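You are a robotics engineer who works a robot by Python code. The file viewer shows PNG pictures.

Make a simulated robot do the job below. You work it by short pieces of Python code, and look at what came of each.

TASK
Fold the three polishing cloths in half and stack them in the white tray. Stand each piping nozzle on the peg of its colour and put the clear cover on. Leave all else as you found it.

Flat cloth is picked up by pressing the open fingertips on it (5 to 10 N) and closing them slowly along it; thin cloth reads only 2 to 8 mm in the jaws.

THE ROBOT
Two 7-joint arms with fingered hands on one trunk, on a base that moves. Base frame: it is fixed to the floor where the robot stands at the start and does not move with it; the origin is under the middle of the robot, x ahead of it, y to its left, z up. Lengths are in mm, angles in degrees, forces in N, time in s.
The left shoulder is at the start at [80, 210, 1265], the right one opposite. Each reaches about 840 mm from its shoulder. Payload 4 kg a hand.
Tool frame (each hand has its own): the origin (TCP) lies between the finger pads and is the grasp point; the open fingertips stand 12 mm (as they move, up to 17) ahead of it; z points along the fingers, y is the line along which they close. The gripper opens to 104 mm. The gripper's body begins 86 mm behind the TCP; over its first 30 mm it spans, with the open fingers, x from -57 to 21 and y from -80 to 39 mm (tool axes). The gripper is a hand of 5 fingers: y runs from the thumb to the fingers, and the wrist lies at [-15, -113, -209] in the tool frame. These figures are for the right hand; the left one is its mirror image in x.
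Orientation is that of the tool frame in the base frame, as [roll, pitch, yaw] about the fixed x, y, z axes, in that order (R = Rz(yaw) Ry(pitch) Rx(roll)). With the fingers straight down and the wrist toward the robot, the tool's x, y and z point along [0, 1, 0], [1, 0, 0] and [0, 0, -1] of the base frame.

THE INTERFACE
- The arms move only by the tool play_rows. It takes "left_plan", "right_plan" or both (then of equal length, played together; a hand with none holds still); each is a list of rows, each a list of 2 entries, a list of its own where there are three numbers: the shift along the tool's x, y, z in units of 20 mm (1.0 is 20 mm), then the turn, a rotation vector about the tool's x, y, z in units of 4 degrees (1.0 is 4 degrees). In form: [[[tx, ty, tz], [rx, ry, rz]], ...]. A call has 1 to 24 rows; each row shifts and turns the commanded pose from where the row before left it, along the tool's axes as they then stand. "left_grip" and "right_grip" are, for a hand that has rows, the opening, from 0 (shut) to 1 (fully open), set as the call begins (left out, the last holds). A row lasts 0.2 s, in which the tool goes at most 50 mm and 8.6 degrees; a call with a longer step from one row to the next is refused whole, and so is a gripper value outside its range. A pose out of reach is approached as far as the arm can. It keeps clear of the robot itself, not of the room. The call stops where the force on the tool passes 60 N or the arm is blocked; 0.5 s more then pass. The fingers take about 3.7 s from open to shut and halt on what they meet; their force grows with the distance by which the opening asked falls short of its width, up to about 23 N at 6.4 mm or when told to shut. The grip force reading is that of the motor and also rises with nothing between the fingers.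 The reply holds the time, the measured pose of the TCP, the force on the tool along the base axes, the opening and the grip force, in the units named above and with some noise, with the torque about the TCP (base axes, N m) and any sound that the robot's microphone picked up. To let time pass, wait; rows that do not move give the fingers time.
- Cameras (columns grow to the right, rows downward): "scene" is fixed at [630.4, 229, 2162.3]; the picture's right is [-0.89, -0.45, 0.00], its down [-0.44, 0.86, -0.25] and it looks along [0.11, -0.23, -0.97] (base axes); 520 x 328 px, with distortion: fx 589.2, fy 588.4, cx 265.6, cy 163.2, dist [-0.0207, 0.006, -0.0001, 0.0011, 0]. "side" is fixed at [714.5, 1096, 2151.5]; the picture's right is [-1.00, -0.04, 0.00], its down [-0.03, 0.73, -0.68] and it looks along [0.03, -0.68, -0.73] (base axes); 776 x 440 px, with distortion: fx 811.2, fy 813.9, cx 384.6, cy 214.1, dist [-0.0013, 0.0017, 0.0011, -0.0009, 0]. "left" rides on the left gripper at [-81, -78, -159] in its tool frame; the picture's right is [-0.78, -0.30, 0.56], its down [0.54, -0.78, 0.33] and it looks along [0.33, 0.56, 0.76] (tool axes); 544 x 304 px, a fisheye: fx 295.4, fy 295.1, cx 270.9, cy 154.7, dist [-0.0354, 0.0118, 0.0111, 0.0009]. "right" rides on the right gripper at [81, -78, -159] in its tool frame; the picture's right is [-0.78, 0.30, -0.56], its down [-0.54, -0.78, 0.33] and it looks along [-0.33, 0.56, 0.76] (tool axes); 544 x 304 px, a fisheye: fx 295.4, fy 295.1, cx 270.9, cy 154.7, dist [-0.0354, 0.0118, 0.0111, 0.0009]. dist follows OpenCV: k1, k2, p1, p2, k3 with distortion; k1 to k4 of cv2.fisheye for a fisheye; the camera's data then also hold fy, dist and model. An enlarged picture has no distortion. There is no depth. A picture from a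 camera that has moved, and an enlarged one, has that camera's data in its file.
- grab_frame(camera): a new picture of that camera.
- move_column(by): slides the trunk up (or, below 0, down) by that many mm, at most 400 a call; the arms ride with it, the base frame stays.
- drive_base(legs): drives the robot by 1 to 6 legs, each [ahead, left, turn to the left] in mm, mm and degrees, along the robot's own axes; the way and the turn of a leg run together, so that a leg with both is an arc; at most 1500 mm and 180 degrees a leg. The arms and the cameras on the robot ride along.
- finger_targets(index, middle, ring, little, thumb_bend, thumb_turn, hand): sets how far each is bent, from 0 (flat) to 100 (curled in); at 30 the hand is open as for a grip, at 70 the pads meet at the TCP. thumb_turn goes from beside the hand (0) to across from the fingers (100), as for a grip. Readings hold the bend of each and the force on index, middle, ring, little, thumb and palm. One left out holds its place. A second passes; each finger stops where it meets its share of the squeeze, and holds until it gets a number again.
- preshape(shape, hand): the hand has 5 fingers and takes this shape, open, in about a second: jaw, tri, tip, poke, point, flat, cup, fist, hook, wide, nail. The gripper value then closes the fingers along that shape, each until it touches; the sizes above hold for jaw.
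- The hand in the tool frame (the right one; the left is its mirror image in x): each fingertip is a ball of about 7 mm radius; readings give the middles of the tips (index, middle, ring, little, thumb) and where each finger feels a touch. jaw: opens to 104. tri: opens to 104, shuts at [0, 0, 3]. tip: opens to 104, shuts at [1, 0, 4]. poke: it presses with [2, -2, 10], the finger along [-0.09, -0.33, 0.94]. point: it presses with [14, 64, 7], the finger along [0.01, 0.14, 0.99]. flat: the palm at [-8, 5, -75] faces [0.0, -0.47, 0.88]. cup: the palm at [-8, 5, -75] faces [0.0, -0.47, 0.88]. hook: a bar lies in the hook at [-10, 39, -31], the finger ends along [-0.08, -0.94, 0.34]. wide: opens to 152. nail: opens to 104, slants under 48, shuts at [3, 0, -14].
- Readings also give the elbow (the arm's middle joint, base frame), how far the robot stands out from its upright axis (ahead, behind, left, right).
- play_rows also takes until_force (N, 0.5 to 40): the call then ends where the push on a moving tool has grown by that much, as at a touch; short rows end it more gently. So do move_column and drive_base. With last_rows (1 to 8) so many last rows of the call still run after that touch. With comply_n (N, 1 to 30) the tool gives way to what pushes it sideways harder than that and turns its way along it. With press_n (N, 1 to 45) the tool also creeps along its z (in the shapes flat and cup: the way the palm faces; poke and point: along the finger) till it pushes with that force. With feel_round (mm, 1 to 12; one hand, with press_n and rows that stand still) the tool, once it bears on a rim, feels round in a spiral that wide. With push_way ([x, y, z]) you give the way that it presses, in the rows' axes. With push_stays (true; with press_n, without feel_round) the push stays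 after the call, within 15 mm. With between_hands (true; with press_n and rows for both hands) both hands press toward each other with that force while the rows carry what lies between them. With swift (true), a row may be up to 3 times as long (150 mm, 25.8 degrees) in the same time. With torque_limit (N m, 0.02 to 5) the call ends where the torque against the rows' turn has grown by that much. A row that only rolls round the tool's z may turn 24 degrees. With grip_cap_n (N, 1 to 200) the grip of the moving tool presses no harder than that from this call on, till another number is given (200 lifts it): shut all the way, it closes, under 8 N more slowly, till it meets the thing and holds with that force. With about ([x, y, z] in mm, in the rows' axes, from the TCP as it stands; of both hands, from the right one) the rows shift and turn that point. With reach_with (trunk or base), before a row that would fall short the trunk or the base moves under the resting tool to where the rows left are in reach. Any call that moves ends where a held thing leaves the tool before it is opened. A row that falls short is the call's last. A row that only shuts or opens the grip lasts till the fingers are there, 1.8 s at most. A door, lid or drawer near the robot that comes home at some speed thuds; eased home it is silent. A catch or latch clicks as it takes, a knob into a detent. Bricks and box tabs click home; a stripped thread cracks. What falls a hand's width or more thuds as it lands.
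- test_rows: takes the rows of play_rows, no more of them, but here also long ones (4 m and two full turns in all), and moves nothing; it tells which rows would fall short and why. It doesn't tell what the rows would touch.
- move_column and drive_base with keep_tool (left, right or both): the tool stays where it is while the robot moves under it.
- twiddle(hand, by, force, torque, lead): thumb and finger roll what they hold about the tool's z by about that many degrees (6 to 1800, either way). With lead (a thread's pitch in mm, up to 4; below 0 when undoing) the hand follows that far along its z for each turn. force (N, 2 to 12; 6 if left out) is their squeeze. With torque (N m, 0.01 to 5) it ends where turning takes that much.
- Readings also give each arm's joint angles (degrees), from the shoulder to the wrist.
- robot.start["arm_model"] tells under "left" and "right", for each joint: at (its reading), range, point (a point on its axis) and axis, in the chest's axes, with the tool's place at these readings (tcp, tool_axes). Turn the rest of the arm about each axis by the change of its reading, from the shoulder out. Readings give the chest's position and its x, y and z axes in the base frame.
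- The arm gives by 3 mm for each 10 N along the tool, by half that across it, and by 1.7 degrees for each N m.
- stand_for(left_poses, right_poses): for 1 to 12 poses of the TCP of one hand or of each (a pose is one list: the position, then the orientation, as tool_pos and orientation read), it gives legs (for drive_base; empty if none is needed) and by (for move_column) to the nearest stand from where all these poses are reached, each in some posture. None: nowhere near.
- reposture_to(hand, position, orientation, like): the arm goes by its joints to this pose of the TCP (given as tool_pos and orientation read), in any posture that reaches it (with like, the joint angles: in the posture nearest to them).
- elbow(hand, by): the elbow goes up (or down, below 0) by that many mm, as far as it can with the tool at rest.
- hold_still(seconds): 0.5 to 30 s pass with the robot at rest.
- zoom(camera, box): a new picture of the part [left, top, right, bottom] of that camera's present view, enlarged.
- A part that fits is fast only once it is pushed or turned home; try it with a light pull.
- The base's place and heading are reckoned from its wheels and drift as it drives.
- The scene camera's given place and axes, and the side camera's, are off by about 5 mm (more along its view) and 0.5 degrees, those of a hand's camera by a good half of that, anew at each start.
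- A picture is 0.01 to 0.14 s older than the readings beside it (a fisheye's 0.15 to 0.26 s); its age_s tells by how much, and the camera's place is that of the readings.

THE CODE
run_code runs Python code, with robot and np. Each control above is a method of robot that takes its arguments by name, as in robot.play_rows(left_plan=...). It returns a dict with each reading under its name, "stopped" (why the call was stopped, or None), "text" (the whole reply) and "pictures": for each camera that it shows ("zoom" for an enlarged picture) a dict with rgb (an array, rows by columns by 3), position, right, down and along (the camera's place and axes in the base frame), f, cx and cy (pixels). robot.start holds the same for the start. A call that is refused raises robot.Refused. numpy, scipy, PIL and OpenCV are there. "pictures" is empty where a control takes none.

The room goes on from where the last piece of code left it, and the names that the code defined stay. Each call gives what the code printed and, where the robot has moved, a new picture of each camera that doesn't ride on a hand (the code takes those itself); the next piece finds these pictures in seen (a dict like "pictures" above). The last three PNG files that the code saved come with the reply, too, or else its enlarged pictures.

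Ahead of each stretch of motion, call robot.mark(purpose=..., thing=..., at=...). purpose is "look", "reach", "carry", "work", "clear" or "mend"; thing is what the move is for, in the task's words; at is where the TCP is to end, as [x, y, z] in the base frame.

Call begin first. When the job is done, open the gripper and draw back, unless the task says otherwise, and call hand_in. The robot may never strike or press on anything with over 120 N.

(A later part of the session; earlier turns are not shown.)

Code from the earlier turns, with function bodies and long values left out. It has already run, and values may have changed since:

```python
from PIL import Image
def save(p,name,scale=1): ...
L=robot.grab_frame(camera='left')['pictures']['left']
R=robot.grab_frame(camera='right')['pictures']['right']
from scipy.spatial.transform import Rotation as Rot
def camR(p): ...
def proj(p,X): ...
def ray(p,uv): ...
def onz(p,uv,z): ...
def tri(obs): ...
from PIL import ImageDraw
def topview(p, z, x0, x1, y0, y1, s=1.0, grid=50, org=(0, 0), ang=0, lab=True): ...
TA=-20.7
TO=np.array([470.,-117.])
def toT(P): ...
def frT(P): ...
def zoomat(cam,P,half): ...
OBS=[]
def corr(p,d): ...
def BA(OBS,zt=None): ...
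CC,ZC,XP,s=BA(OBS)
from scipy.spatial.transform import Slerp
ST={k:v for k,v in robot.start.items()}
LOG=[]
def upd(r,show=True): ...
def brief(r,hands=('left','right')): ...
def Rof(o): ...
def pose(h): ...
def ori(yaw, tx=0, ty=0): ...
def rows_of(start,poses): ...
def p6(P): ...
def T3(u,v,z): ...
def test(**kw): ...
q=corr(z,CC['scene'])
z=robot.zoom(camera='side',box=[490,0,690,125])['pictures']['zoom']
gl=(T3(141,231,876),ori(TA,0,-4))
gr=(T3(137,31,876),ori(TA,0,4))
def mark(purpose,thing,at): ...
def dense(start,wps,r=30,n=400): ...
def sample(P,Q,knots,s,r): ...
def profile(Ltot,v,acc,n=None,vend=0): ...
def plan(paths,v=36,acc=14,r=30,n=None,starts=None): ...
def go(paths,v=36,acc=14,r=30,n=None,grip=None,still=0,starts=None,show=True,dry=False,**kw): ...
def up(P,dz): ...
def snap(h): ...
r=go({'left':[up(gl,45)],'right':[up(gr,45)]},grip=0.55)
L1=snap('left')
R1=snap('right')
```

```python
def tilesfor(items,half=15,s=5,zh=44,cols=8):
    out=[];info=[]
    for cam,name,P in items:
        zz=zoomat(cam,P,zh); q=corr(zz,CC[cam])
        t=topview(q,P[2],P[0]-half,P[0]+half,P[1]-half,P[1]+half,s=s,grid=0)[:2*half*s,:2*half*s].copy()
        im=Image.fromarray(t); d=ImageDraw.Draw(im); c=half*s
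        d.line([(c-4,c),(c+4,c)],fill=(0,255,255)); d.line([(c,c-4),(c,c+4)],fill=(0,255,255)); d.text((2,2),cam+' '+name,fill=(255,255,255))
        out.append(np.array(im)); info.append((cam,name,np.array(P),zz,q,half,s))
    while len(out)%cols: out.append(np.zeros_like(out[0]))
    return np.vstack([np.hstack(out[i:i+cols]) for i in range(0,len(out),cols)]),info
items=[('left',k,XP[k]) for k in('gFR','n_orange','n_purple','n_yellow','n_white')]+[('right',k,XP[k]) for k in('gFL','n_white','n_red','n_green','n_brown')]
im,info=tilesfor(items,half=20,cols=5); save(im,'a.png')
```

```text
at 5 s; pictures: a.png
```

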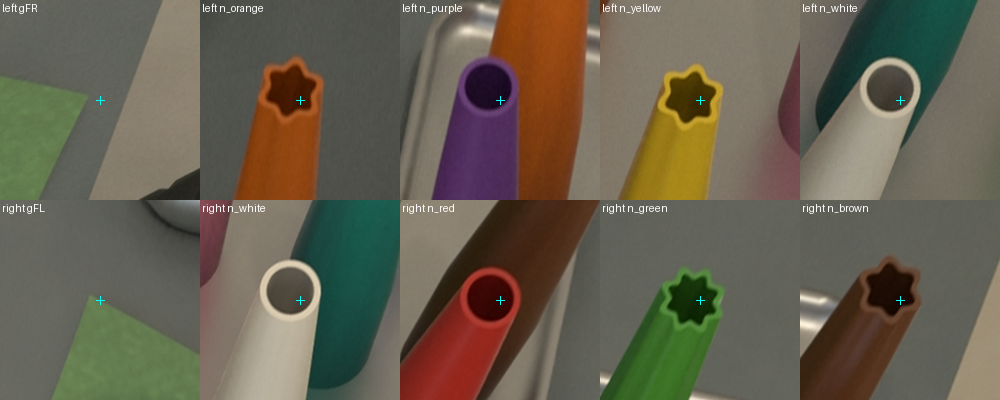

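```python
def addobs(info,pix,OBSl):
    for (cam,name,P,zz,q,half,s),c in zip(info,pix):
        if c is None: continue
        X=(P[0]+half-c[1]/s,P[1]+half-c[0]/s,P[2]); OBSl.append((cam,zz,name,proj(q,X)[0]))
addobs(info,[(88,95),(92,90),(88,86),(92,97),(90,88),(90,95),(90,90),(90,97),(92,99),(90,90)],OBS)
CC,ZC,XP,s=BA(OBS)
print(CC,ZC,s.cost)
for n,X in XP.items(): print(n,X,toT(X)[0])
gl=(T3(141,232,ZC+11),ori(TA,-1.6,-4)); gr=(T3(137,32,ZC+11),ori(TA,-1.6,4))
r=go({'left':[up(gl,5)],'right':[up(gr,5)]},v=20,acc=10)
r=upd(robot.play_rows(left_plan=[[[0,0,0],[0,0,0]]]*6,right_plan=[[[0,0,0],[0,0,0]]]*6,press_n=7)); print(r['text'])
```

```text
{'scene': array([-0.05, -3.1 ,  2.19,  0.37, -0.14, -0.03]), 'side': array([ 2.97, -1.  , -5.67,  0.04, -0.04, -0.05]), 'left': array([ 0.05, -0.89,  4.04, -0.33,  0.05, -0.41]), 'right': array([ 0.45, -1.23,  8.02, -0.06, -0.12,  0.33])} 859.8809276185111 12.14226412616452
gFL [812.57  21.57 859.87] [271.47 250.71 859.87]
gFR [ 721.85 -210.44  859.88] [268.62   1.61 859.88]
gNL [579.03 115.65 859.83] [ 19.75 256.17 859.83]
gNR [ 487.91 -116.53  859.95] [ 16.58   6.77 859.95]
n_blue [ 919.07 -155.48  903.67] [433.68 122.74 903.67]
n_brown [ 863.08 -230.02  904.2 ] [407.65  33.22 904.2 ]
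n_green [ 884.26 -194.13  904.75] [414.78  74.28 904.75]
n_orange [931.26 -36.34 904.67] [402.97 238.5  904.67]
n_pink [ 898.62 -102.73  903.81] [395.91 164.86 903.81]
n_purple [886.62 -21.08 905.02] [355.82 236.99 905.02]
n_red [ 819.58 -202.52  904.26] [357.24  43.57 904.26]
n_teal [ 876.61 -141.73  902.56] [389.1  120.59 902.56]
n_white [ 826.42 -115.55  903.93] [332.9  127.34 903.93]
n_yellow [842.66 -52.77 904.74] [325.9  191.81 904.74]
pFR [913.91 304.5  859.9 ] [266.26 551.2  859.9 ]
tFR [1029.33 -334.2   858.71] [599.99  -5.47 858.71]
yFL [908.89 279.15 859.94] [270.53 525.71 859.94]
yFR [817.95  46.91 859.86] [267.55 276.32 859.86]
yNR [583.93 141.09 859.79] [ 15.35 281.7  859.79]
t 6.6 stopped None base [1.0, -1.7, 0.0] chest [4.2, -0.6, 1265.8]
  left [683.6, 50.0, 876.3] [178.3, 4.2, 69.3] F [0.6, -0.3, 0.6] w 57.8 g 0.1 ff [0.1, 0.0, 0.0, 0.0, 0.1, 0.0] elb [280.0, 94.0, 1073.0]
  right [609.2, -135.7, 876.4] [178.4, -4.2, 69.4] F [0.4, 0.4, 0.7] w 56.7 g 0.0 ff [0.1, 0.1, 0.1, 0.1, 0.0, 0.1] elb [264.0, -325.0, 1057.0]
t 8.1 stopped None base [1.0, -1.7, 0.0] chest [2.7, -0.7, 1265.9]
  left [683.7, 49.5, 873.1] [178.5, 4.1, 69.3] F [0.7, -0.4, 6.8] w 57.8 g 0.0 ff [0.0, 0.0, 0.0, 0.0, 0.0, 0.1] elb [281.0, 96.0, 1074.0]
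  right [609.6, -134.7, 872.4] [178.6, -4.4, 69.5] F [0.3, 0.0, 6.3] w 56.7 g 0.1 ff [0.0, 0.0, 0.0, 0.0, 0.0, 0.1] elb [264.0, -323.0, 1057.0]
time_s: 8.1
left_tool_pos: [683.7, 49.5, 873.1]
left_orientation: [178.5, 4.1, 69.3]
left_force: [0.7, -0.4, 6.8]
left_mean force: [0.9, -0.42, 5.31]
left_ft_torque: [0.21, 0.43, 0.03]
left_width: 57.8
left_grasp_force: 0.0
left_shape: tri
left_bend: [48.0, 48.0, 95.0, 96.0, 48.0, 100.0]
left_finger forces: [0.0, 0.0, 0.0, 0.0, 0.0, 0.1]
left_fingertips: [[-9.3, 35.7, 4.1], [8.7, 36.0, 4.4], [25.5, -7.1, -55.6], [36.5, -7.7, -62.1], [0.0, -36.9, 2.8]]
left_joint angles: [-26.2, 53.0, 44.1, 43.7, -12.3, -54.5, -29.2]
left_elbow: [281.0, 96.0, 1074.0]
right_tool_pos: [609.6, -134.7, 872.4]
right_orientation: [178.6, -4.4, 69.5]
right_force: [0.3, 0.0, 6.3]
right_mean force: [0.2, 0.1, 4.31]
right_ft_torque: [-0.09, 0.41, 0.01]
right_width: 56.7
right_grasp_force: 0.1
right_shape: tri
right_bend: [48.0, 48.0, 95.0, 96.0, 49.0, 100.0]
right_finger forces: [0.0, 0.0, 0.0, 0.0, 0.0, 0.1]
right_fingertips: [[9.4, 35.9, 3.7], [-8.7, 35.8, 4.3], [-25.3, -7.2, -55.5], [-36.2, -7.8, -62.0], [0.8, -35.3, 2.3]]
right_joint angles: [26.6, 46.9, -72.3, 73.9, 11.2, -69.9, 67.3]
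right_elbow: [264.0, -323.0, 1057.0]
left joints allow a turn about the tool's z of: [40.0, -70.0]
right joints allow a turn about the tool's z of: [90.0, -120.0]
trunk travel left (down, up): [-640.0, 200.0]
robot x, y, heading: [1.0, -1.7, 0.0]
stands out: [750.0, 270.0, 300.0, 400.0]
chest position: [2.7, -0.7, 1265.9]
chest axes: [[1.0, 0.0, -0.0021], [0.0, 1.0, 0.0006], [0.0021, -0.0006, 1.0]]
at 8 s; pictures: scene, side
```

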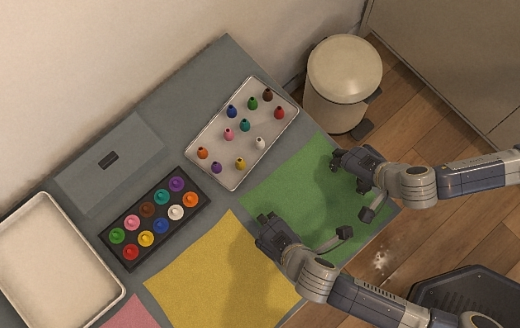

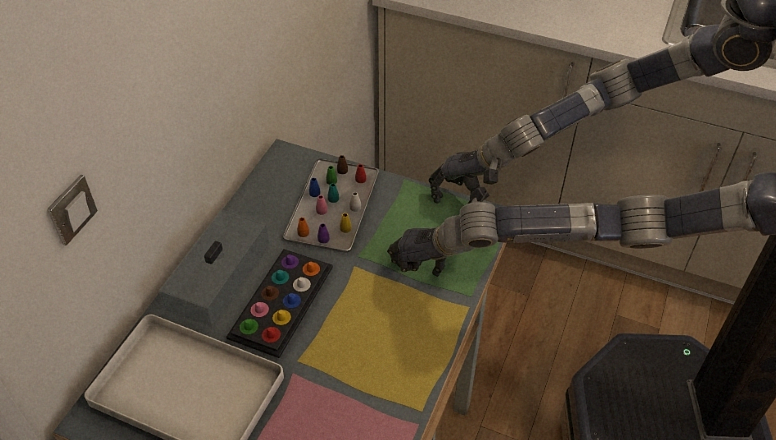

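```python
for l in LOG[-3:]: print(l['left_ft_torque'],l['right_ft_torque'])
def tipsW(h):
    p,Q=pose(h); return p+Q.apply(np.array(ST[h+'_fingertips']))
print(tipsW('left'),tipsW('right'))
ims=[]
for h in('left','right'):
    zz=zoomat(h,pose(h)[0],100); im=Image.fromarray(zz['rgb']); d=ImageDraw.Draw(im)
    for X in tipsW(h)[[0,1,4]]:
        uv=proj(zz,X)[0]; rr=7*zz['f']/np.linalg.norm(X-zz['position']); d.ellipse([uv[0]-rr,uv[1]-rr,uv[0]+rr,uv[1]+rr],outline=(255,0,0))
        q=corr(zz,CC[h]); uv=proj(q,X)[0]; d.ellipse([uv[0]-rr,uv[1]-rr,uv[0]+rr,uv[1]+rr],outline=(0,255,255))
    ims.append(np.array(im))
save(np.hstack(ims),'a.png',1.4)
z=robot.zoom(camera='side',box=[370,160,530,300])['pictures']['zoom']; save(z,'b.png',1.5)
```

```text
[0.06, 0.25, -0.18] [0.06, 0.29, 0.07]
[0.12, 0.19, 0.05] [-0.23, 0.2, 0.0]
[0.21, 0.43, 0.03] [-0.09, 0.41, 0.01]
[[713.83  27.96 870.61]
 [720.45  44.62 869.03]
 [686.09  80.02 926.53]
 [689.41  90.99 932.21]
 [649.17  62.26 869.34]] [[ 646.66 -138.32  870.31]
 [ 640.28 -155.15  868.32]
 [ 591.27 -159.31  925.6 ]
 [ 586.58 -169.69  931.23]
 [ 576.96 -121.39  869.31]]
at 8 s; pictures: a.png, b.png
```

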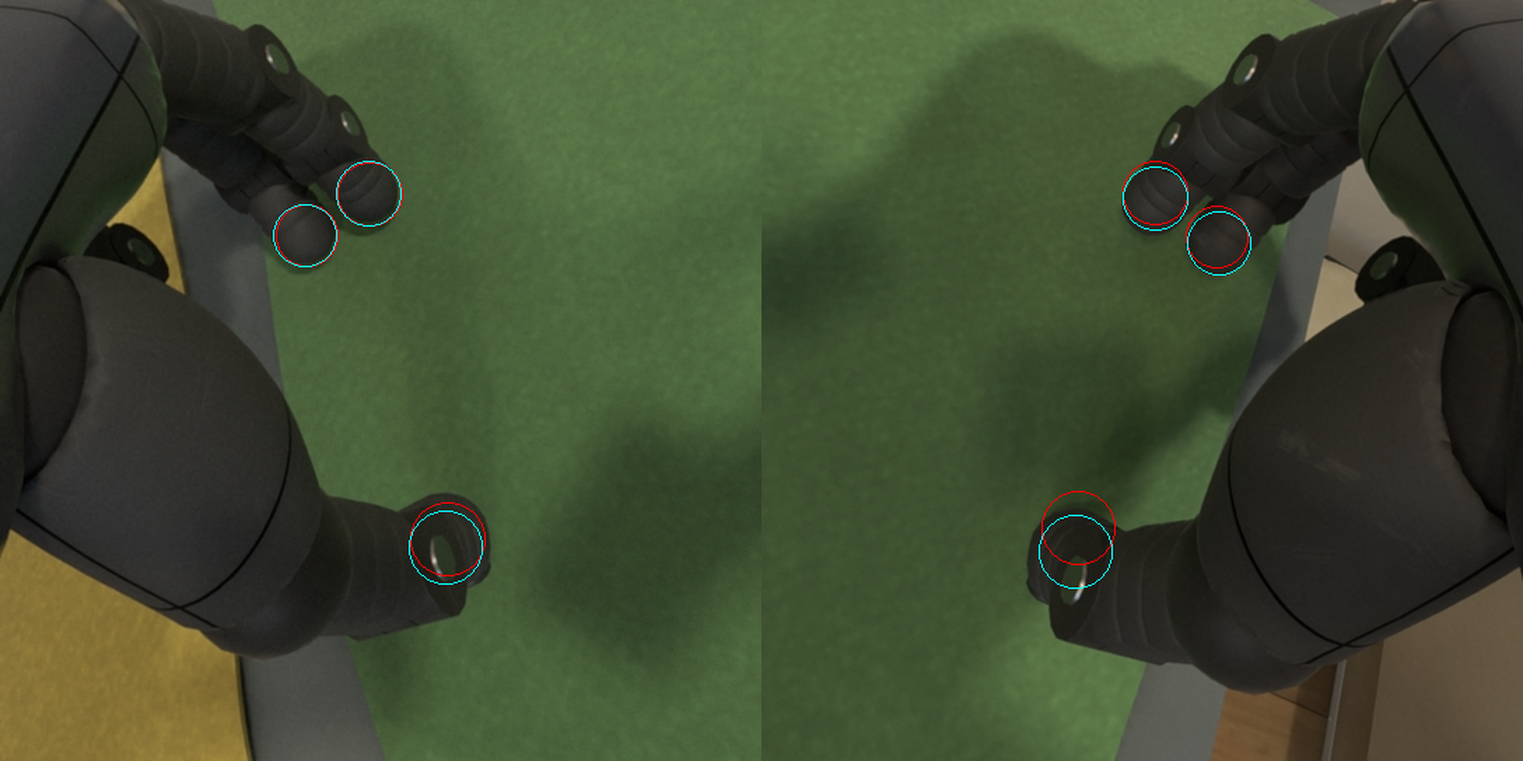

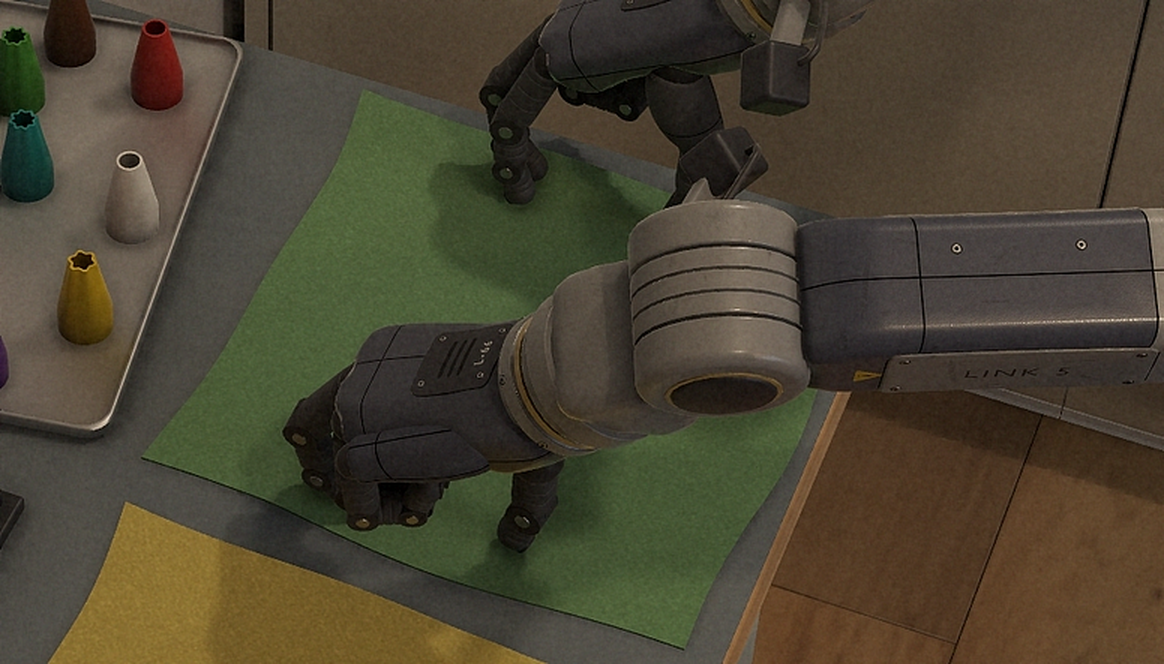

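```python
mark('work','green polishing cloth',pose('right')[0])
Z=[[0,0,0],[0,0,0]]
lv=[[[0,0,0],[1.3/4/2,0,0]]]*2+[Z]
r=upd(robot.play_rows(left_plan=lv,right_plan=lv,press_n=7.5)); print(r['left_ft_torque'],r['right_ft_torque'])
r=upd(robot.play_rows(left_plan=[Z]*12,right_plan=[Z]*12,left_grip=0.0,right_grip=0.0,press_n=7.5)); print(r['left_ft_torque'],r['right_ft_torque'],r['left_fingertips'],r['right_fingertips'])
L2=snap('left');R2=snap('right'); save(np.vstack([L2['rgb'],R2['rgb']]),'c.png',2)
z=robot.zoom(camera='side',box=[350,160,530,300])['pictures']['zoom']; save(z,'b.png',1.5)
```

```text
t 9.2 stopped None base [1.0, -1.7, 0.0] chest [2.5, -0.7, 1265.9]
  left [683.9, 49.4, 872.7] [179.3, 4.0, 68.9] F [-0.3, -0.7, 6.4] w 58.0 g 0.1 ff [0.0, 0.0, 0.0, 0.0, 0.0, 0.0] elb [284.0, 97.0, 1077.0]
  right [610.0, -134.8, 872.0] [179.6, -4.2, 69.5] F [1.0, 0.6, 6.6] w 55.2 g 4.4 ff [0.0, 0.0, 0.1, 0.1, 0.0, 0.0] elb [266.0, -322.0, 1058.0]
[0.16, 0.14, 0.1] [-0.31, 0.16, 0.04]
t 14.8 stopped None base [1.0, -1.7, 0.0] chest [2.4, -0.3, 1265.9]
  left [684.1, 49.1, 869.3] [179.1, 4.1, 68.8] F [0.0, -0.2, 7.7] w 6.1 g 23.1 ff [0.0, 0.0, 0.0, 0.1, 0.0, 0.0] elb [284.0, 98.0, 1076.0]
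  right [611.2, -133.6, 870.1] [179.5, -4.3, 69.6] F [3.1, 2.1, 7.5] w 8.2 g 23.5 ff [0.0, 0.1, 0.0, 0.0, 0.0, 0.1] elb [266.1, -321.0, 1058.0]
[0.01, 0.17, -0.04] [-0.38, 0.37, 0.08] [[-6.7, -5.8, 1.9], [9.3, 11.0, -0.6], [24.6, -5.1, -65.0], [36.5, -5.1, -70.5], [2.9, -1.7, -2.4]] [[8.8, 9.9, 2.2], [-13.1, 3.2, 1.0], [-25.2, -3.9, -67.5], [-37.6, -5.9, -71.1], [1.7, -2.7, 0.2]]
at 15 s; pictures: scene, side, c.png, b.png
```

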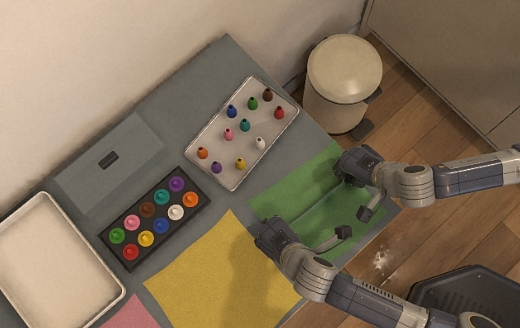

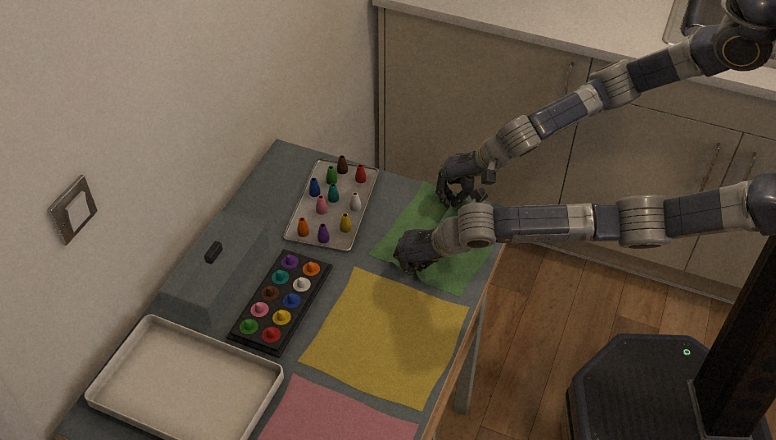

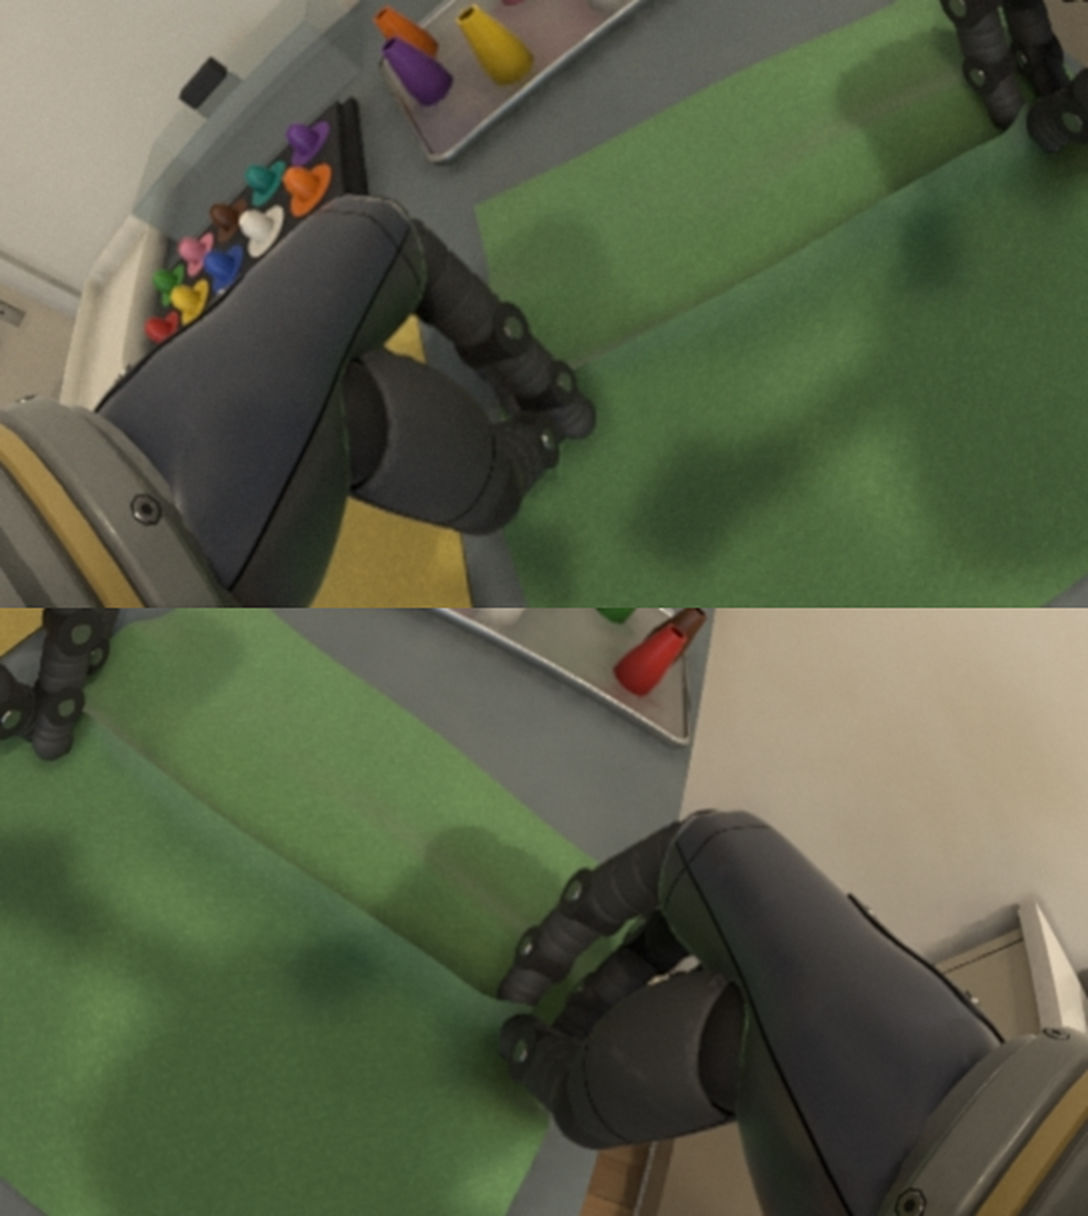

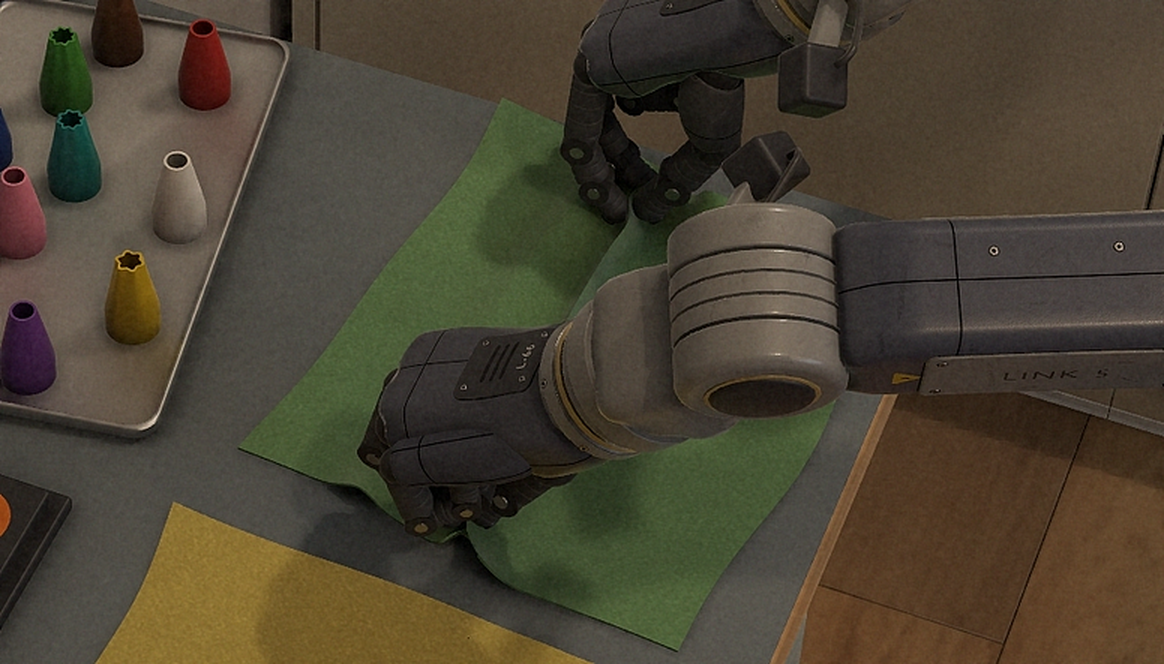

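```python
def zview(cam,u0,u1,v0,v1,z,s=3,grid=20,cc=None):
    base=robot.grab_frame(camera=cam)['pictures'][cam]; H,W=base['rgb'].shape[:2]
    uv=proj(base,frT([[u,v,z] for u in(u0,u1) for v in (v0,v1)]))
    b=[int(max(0,uv[:,0].min()-3)),int(max(0,uv[:,1].min()-3)),int(min(W,uv[:,0].max()+3)),int(min(H,uv[:,1].max()+3))]
    zz=robot.zoom(camera=cam,box=b)['pictures']['zoom']
    return topview(corr(zz,CC[cam] if cc is None else cc),z,u0,u1,v0,v1,s=s,grid=grid,org=TO,ang=TA)
save(np.hstack([zview('scene',-10,290,-20,280,ZC,2.5),zview('side',-10,290,-20,280,ZC,2.5)]),'a.png')
ims=[zoomat(h,pose(h)[0],44)['rgb'] for h in('left','right')]; save(np.hstack(ims),'b.png',1.3)
```

```text
at 15 s; pictures: a.png, b.png
```

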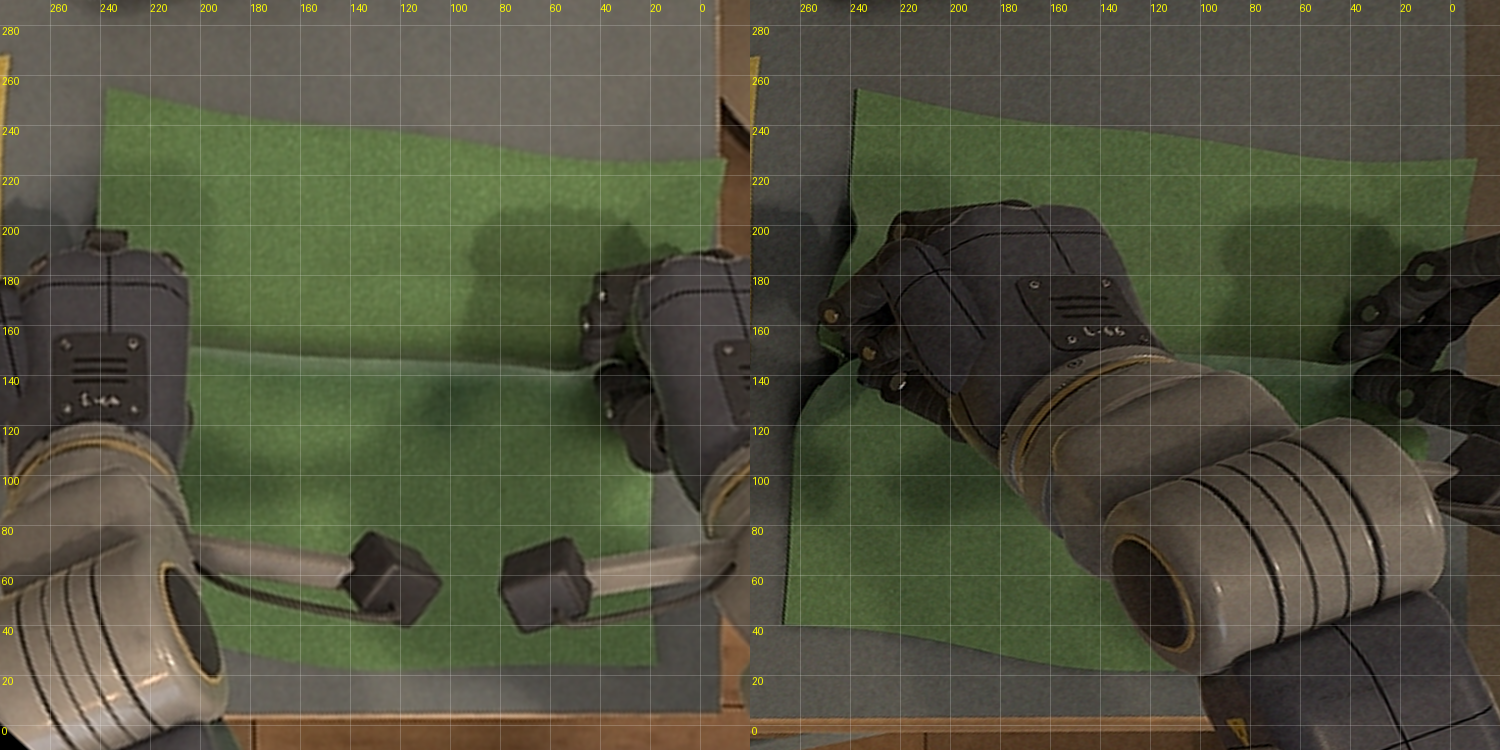

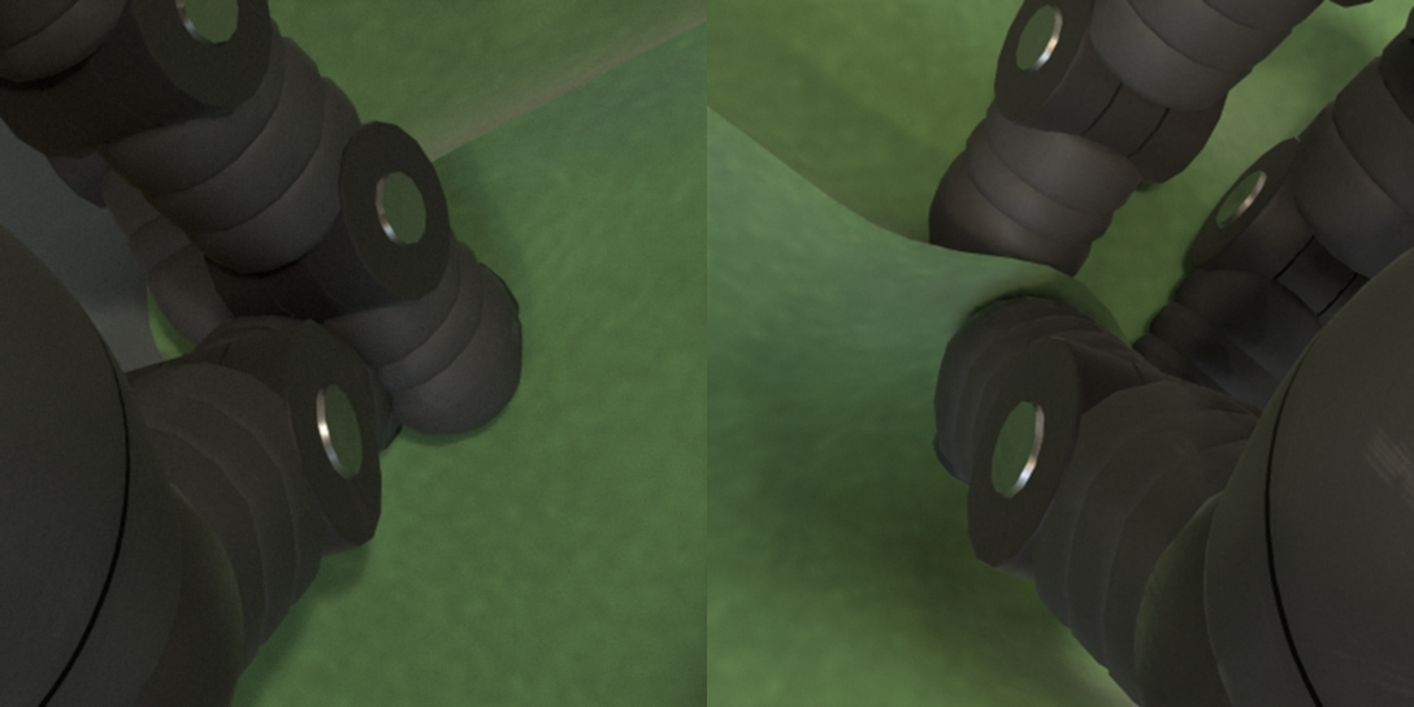

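```python
pl,pr=pose('left'),pose('right')
mark('work','green polishing cloth',up(pr,70)[0])
r=go({'left':[up(pl,70)],'right':[up(pr,70)]},v=12,acc=5)
print(r['left_fingertips'],r['right_fingertips'])
L2=snap('left');R2=snap('right'); save(np.vstack([L2['rgb'],R2['rgb']]),'c.png',2)
z=robot.zoom(camera='side',box=[350,130,530,300])['pictures']['zoom']; save(z,'b.png',1.5)
save(np.hstack([zview('scene',-10,290,-20,280,ZC,2.5),zview('side',-10,290,-20,280,ZC,2.5)]),'a.png')
```

```text
t 16.1 stopped stopped in row 5 (left hand): the held thing left the tool; the commanded pose is now the measured one base [1.0, -1.7, 0.0] chest [4.2, -0.7, 1265.8]
  left [683.5, 48.9, 901.0] [179.4, 4.1, 68.9] F [1.1, -1.2, 0.5] w 0.0 g 0.2 ff [0.1, 0.1, 0.0, 0.0, 0.0, 0.0] elb [285.0, 92.0, 1080.0]
  right [610.0, -134.4, 901.1] [179.8, -4.2, 69.4] F [-0.1, 0.1, 0.9] w 4.8 g 22.9 ff [0.0, 0.0, 0.1, 0.0, 0.0, 0.1] elb [272.0, -325.0, 1065.0]
STOPPED stopped in row 5 (left hand): the held thing left the tool; the commanded pose is now the measured one
t 16.1 stopped stopped in row 5 (left hand): the held thing left the tool; the commanded pose is now the measured one base [1.0, -1.7, 0.0] chest [4.2, -0.7, 1265.8]
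  left [683.5, 48.9, 901.0] [179.4, 4.1, 68.9] F [1.1, -1.2, 0.5] w 0.0 g 0.2 ff [0.1, 0.1, 0.0, 0.0, 0.0, 0.0] elb [285.0, 92.0, 1080.0]
  right [610.0, -134.4, 901.1] [179.8, -4.2, 69.4] F [-0.1, 0.1, 0.9] w 4.8 g 22.9 ff [0.0, 0.0, 0.1, 0.0, 0.0, 0.1] elb [272.0, -325.0, 1065.0]
[[-9.6, 0.0, 3.7], [8.6, 10.2, 3.9], [25.1, -7.1, -56.6], [35.8, -8.6, -63.0], [2.9, -2.9, 1.6]] [[8.1, 10.1, 2.7], [-10.1, 3.4, 3.3], [-25.2, -3.9, -67.5], [-37.6, -5.9, -71.1], [3.1, -3.0, -0.2]]
at 16 s; pictures: scene, side, c.png, b.png, a.png
```

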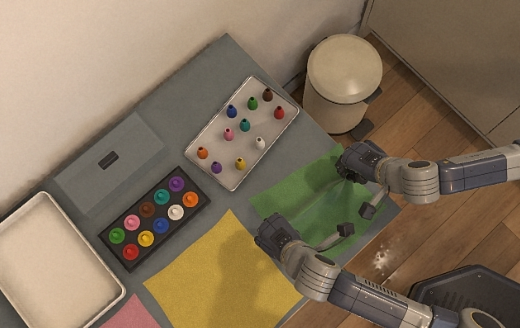

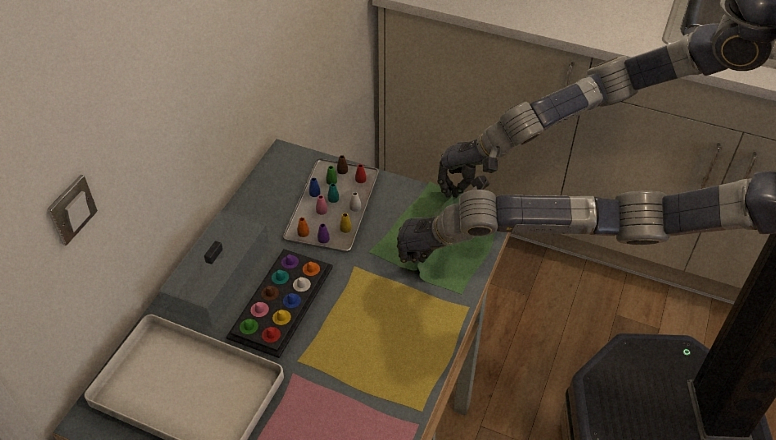

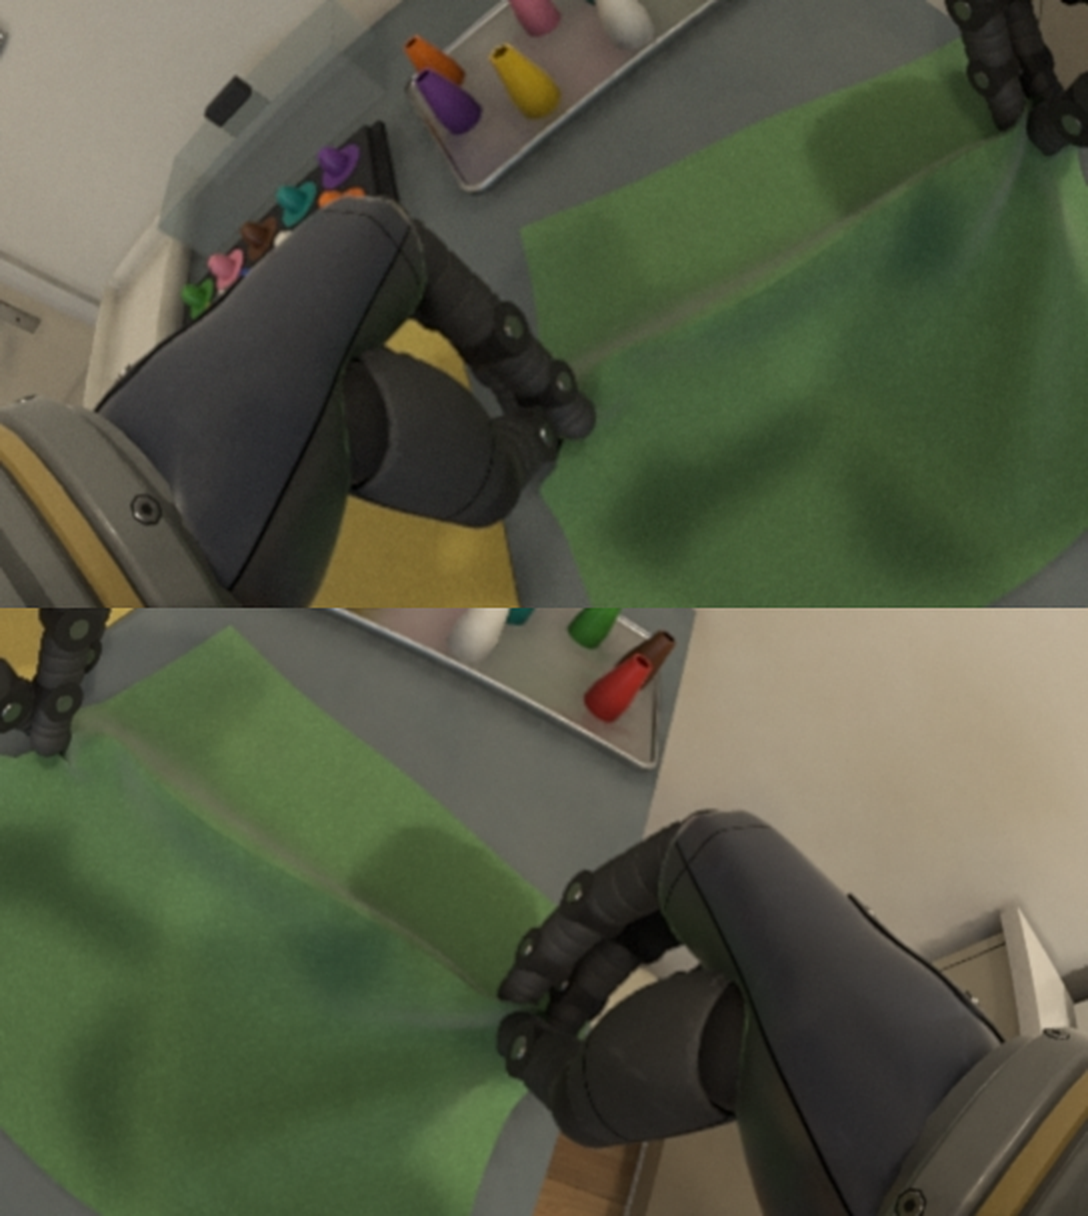

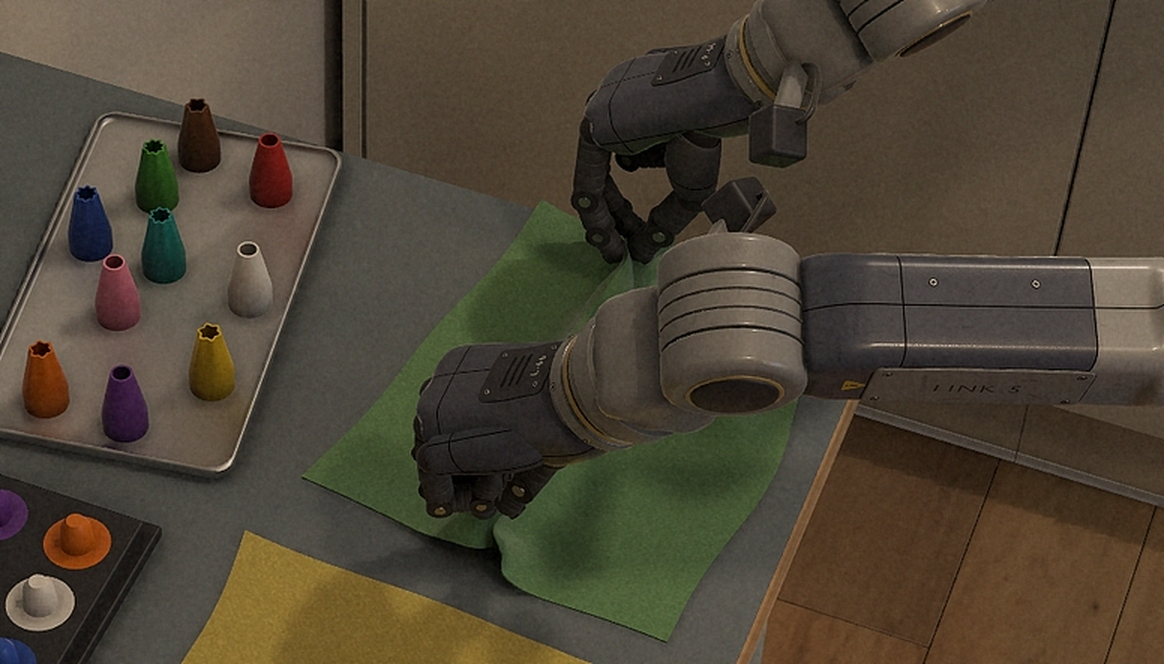

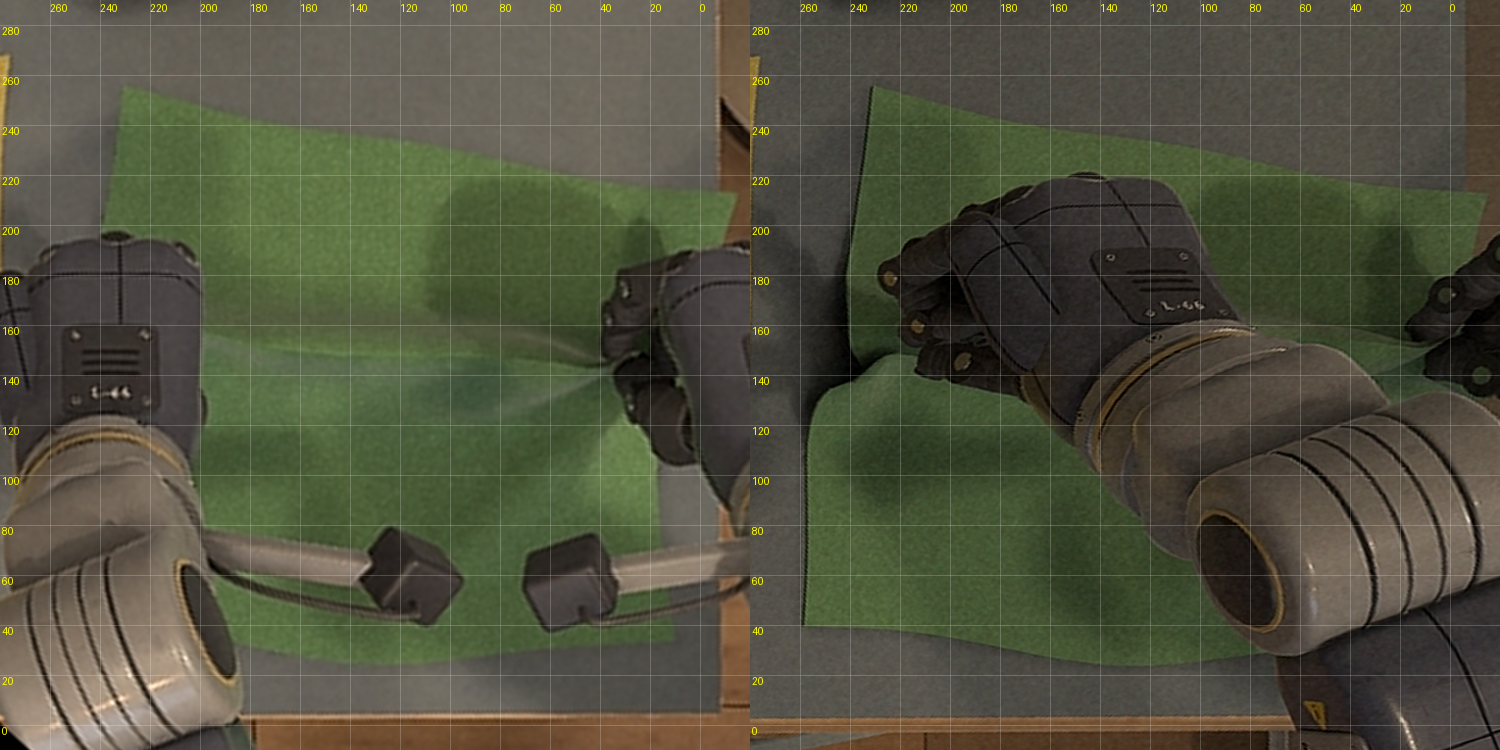

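```python
a=zoomat('left',pose('right')[0]-[0,0,10],44)['rgb']; b=zoomat('right',pose('right')[0]-[0,0,10],70)['rgb']
c=zoomat('right',pose('left')[0]-[0,0,25],60)['rgb']; d=zoomat('left',pose('left')[0]-[0,0,25],70)['rgb']
def bright(im,g=0.7): return (255*(im/255.)**g).astype(np.uint8)
save(bright(np.vstack([np.hstack([a,b]),np.hstack([c,d])])),'a.png',1.2)
save(bright(zoomat('side',T3(140,240,875),64)['rgb']),'b.png',1.5)
save(bright(zoomat('side',T3(140,30,885),64)['rgb']),'c.png',1.5)
```

```text
at 16 s; pictures: a.png, b.png, c.png
```

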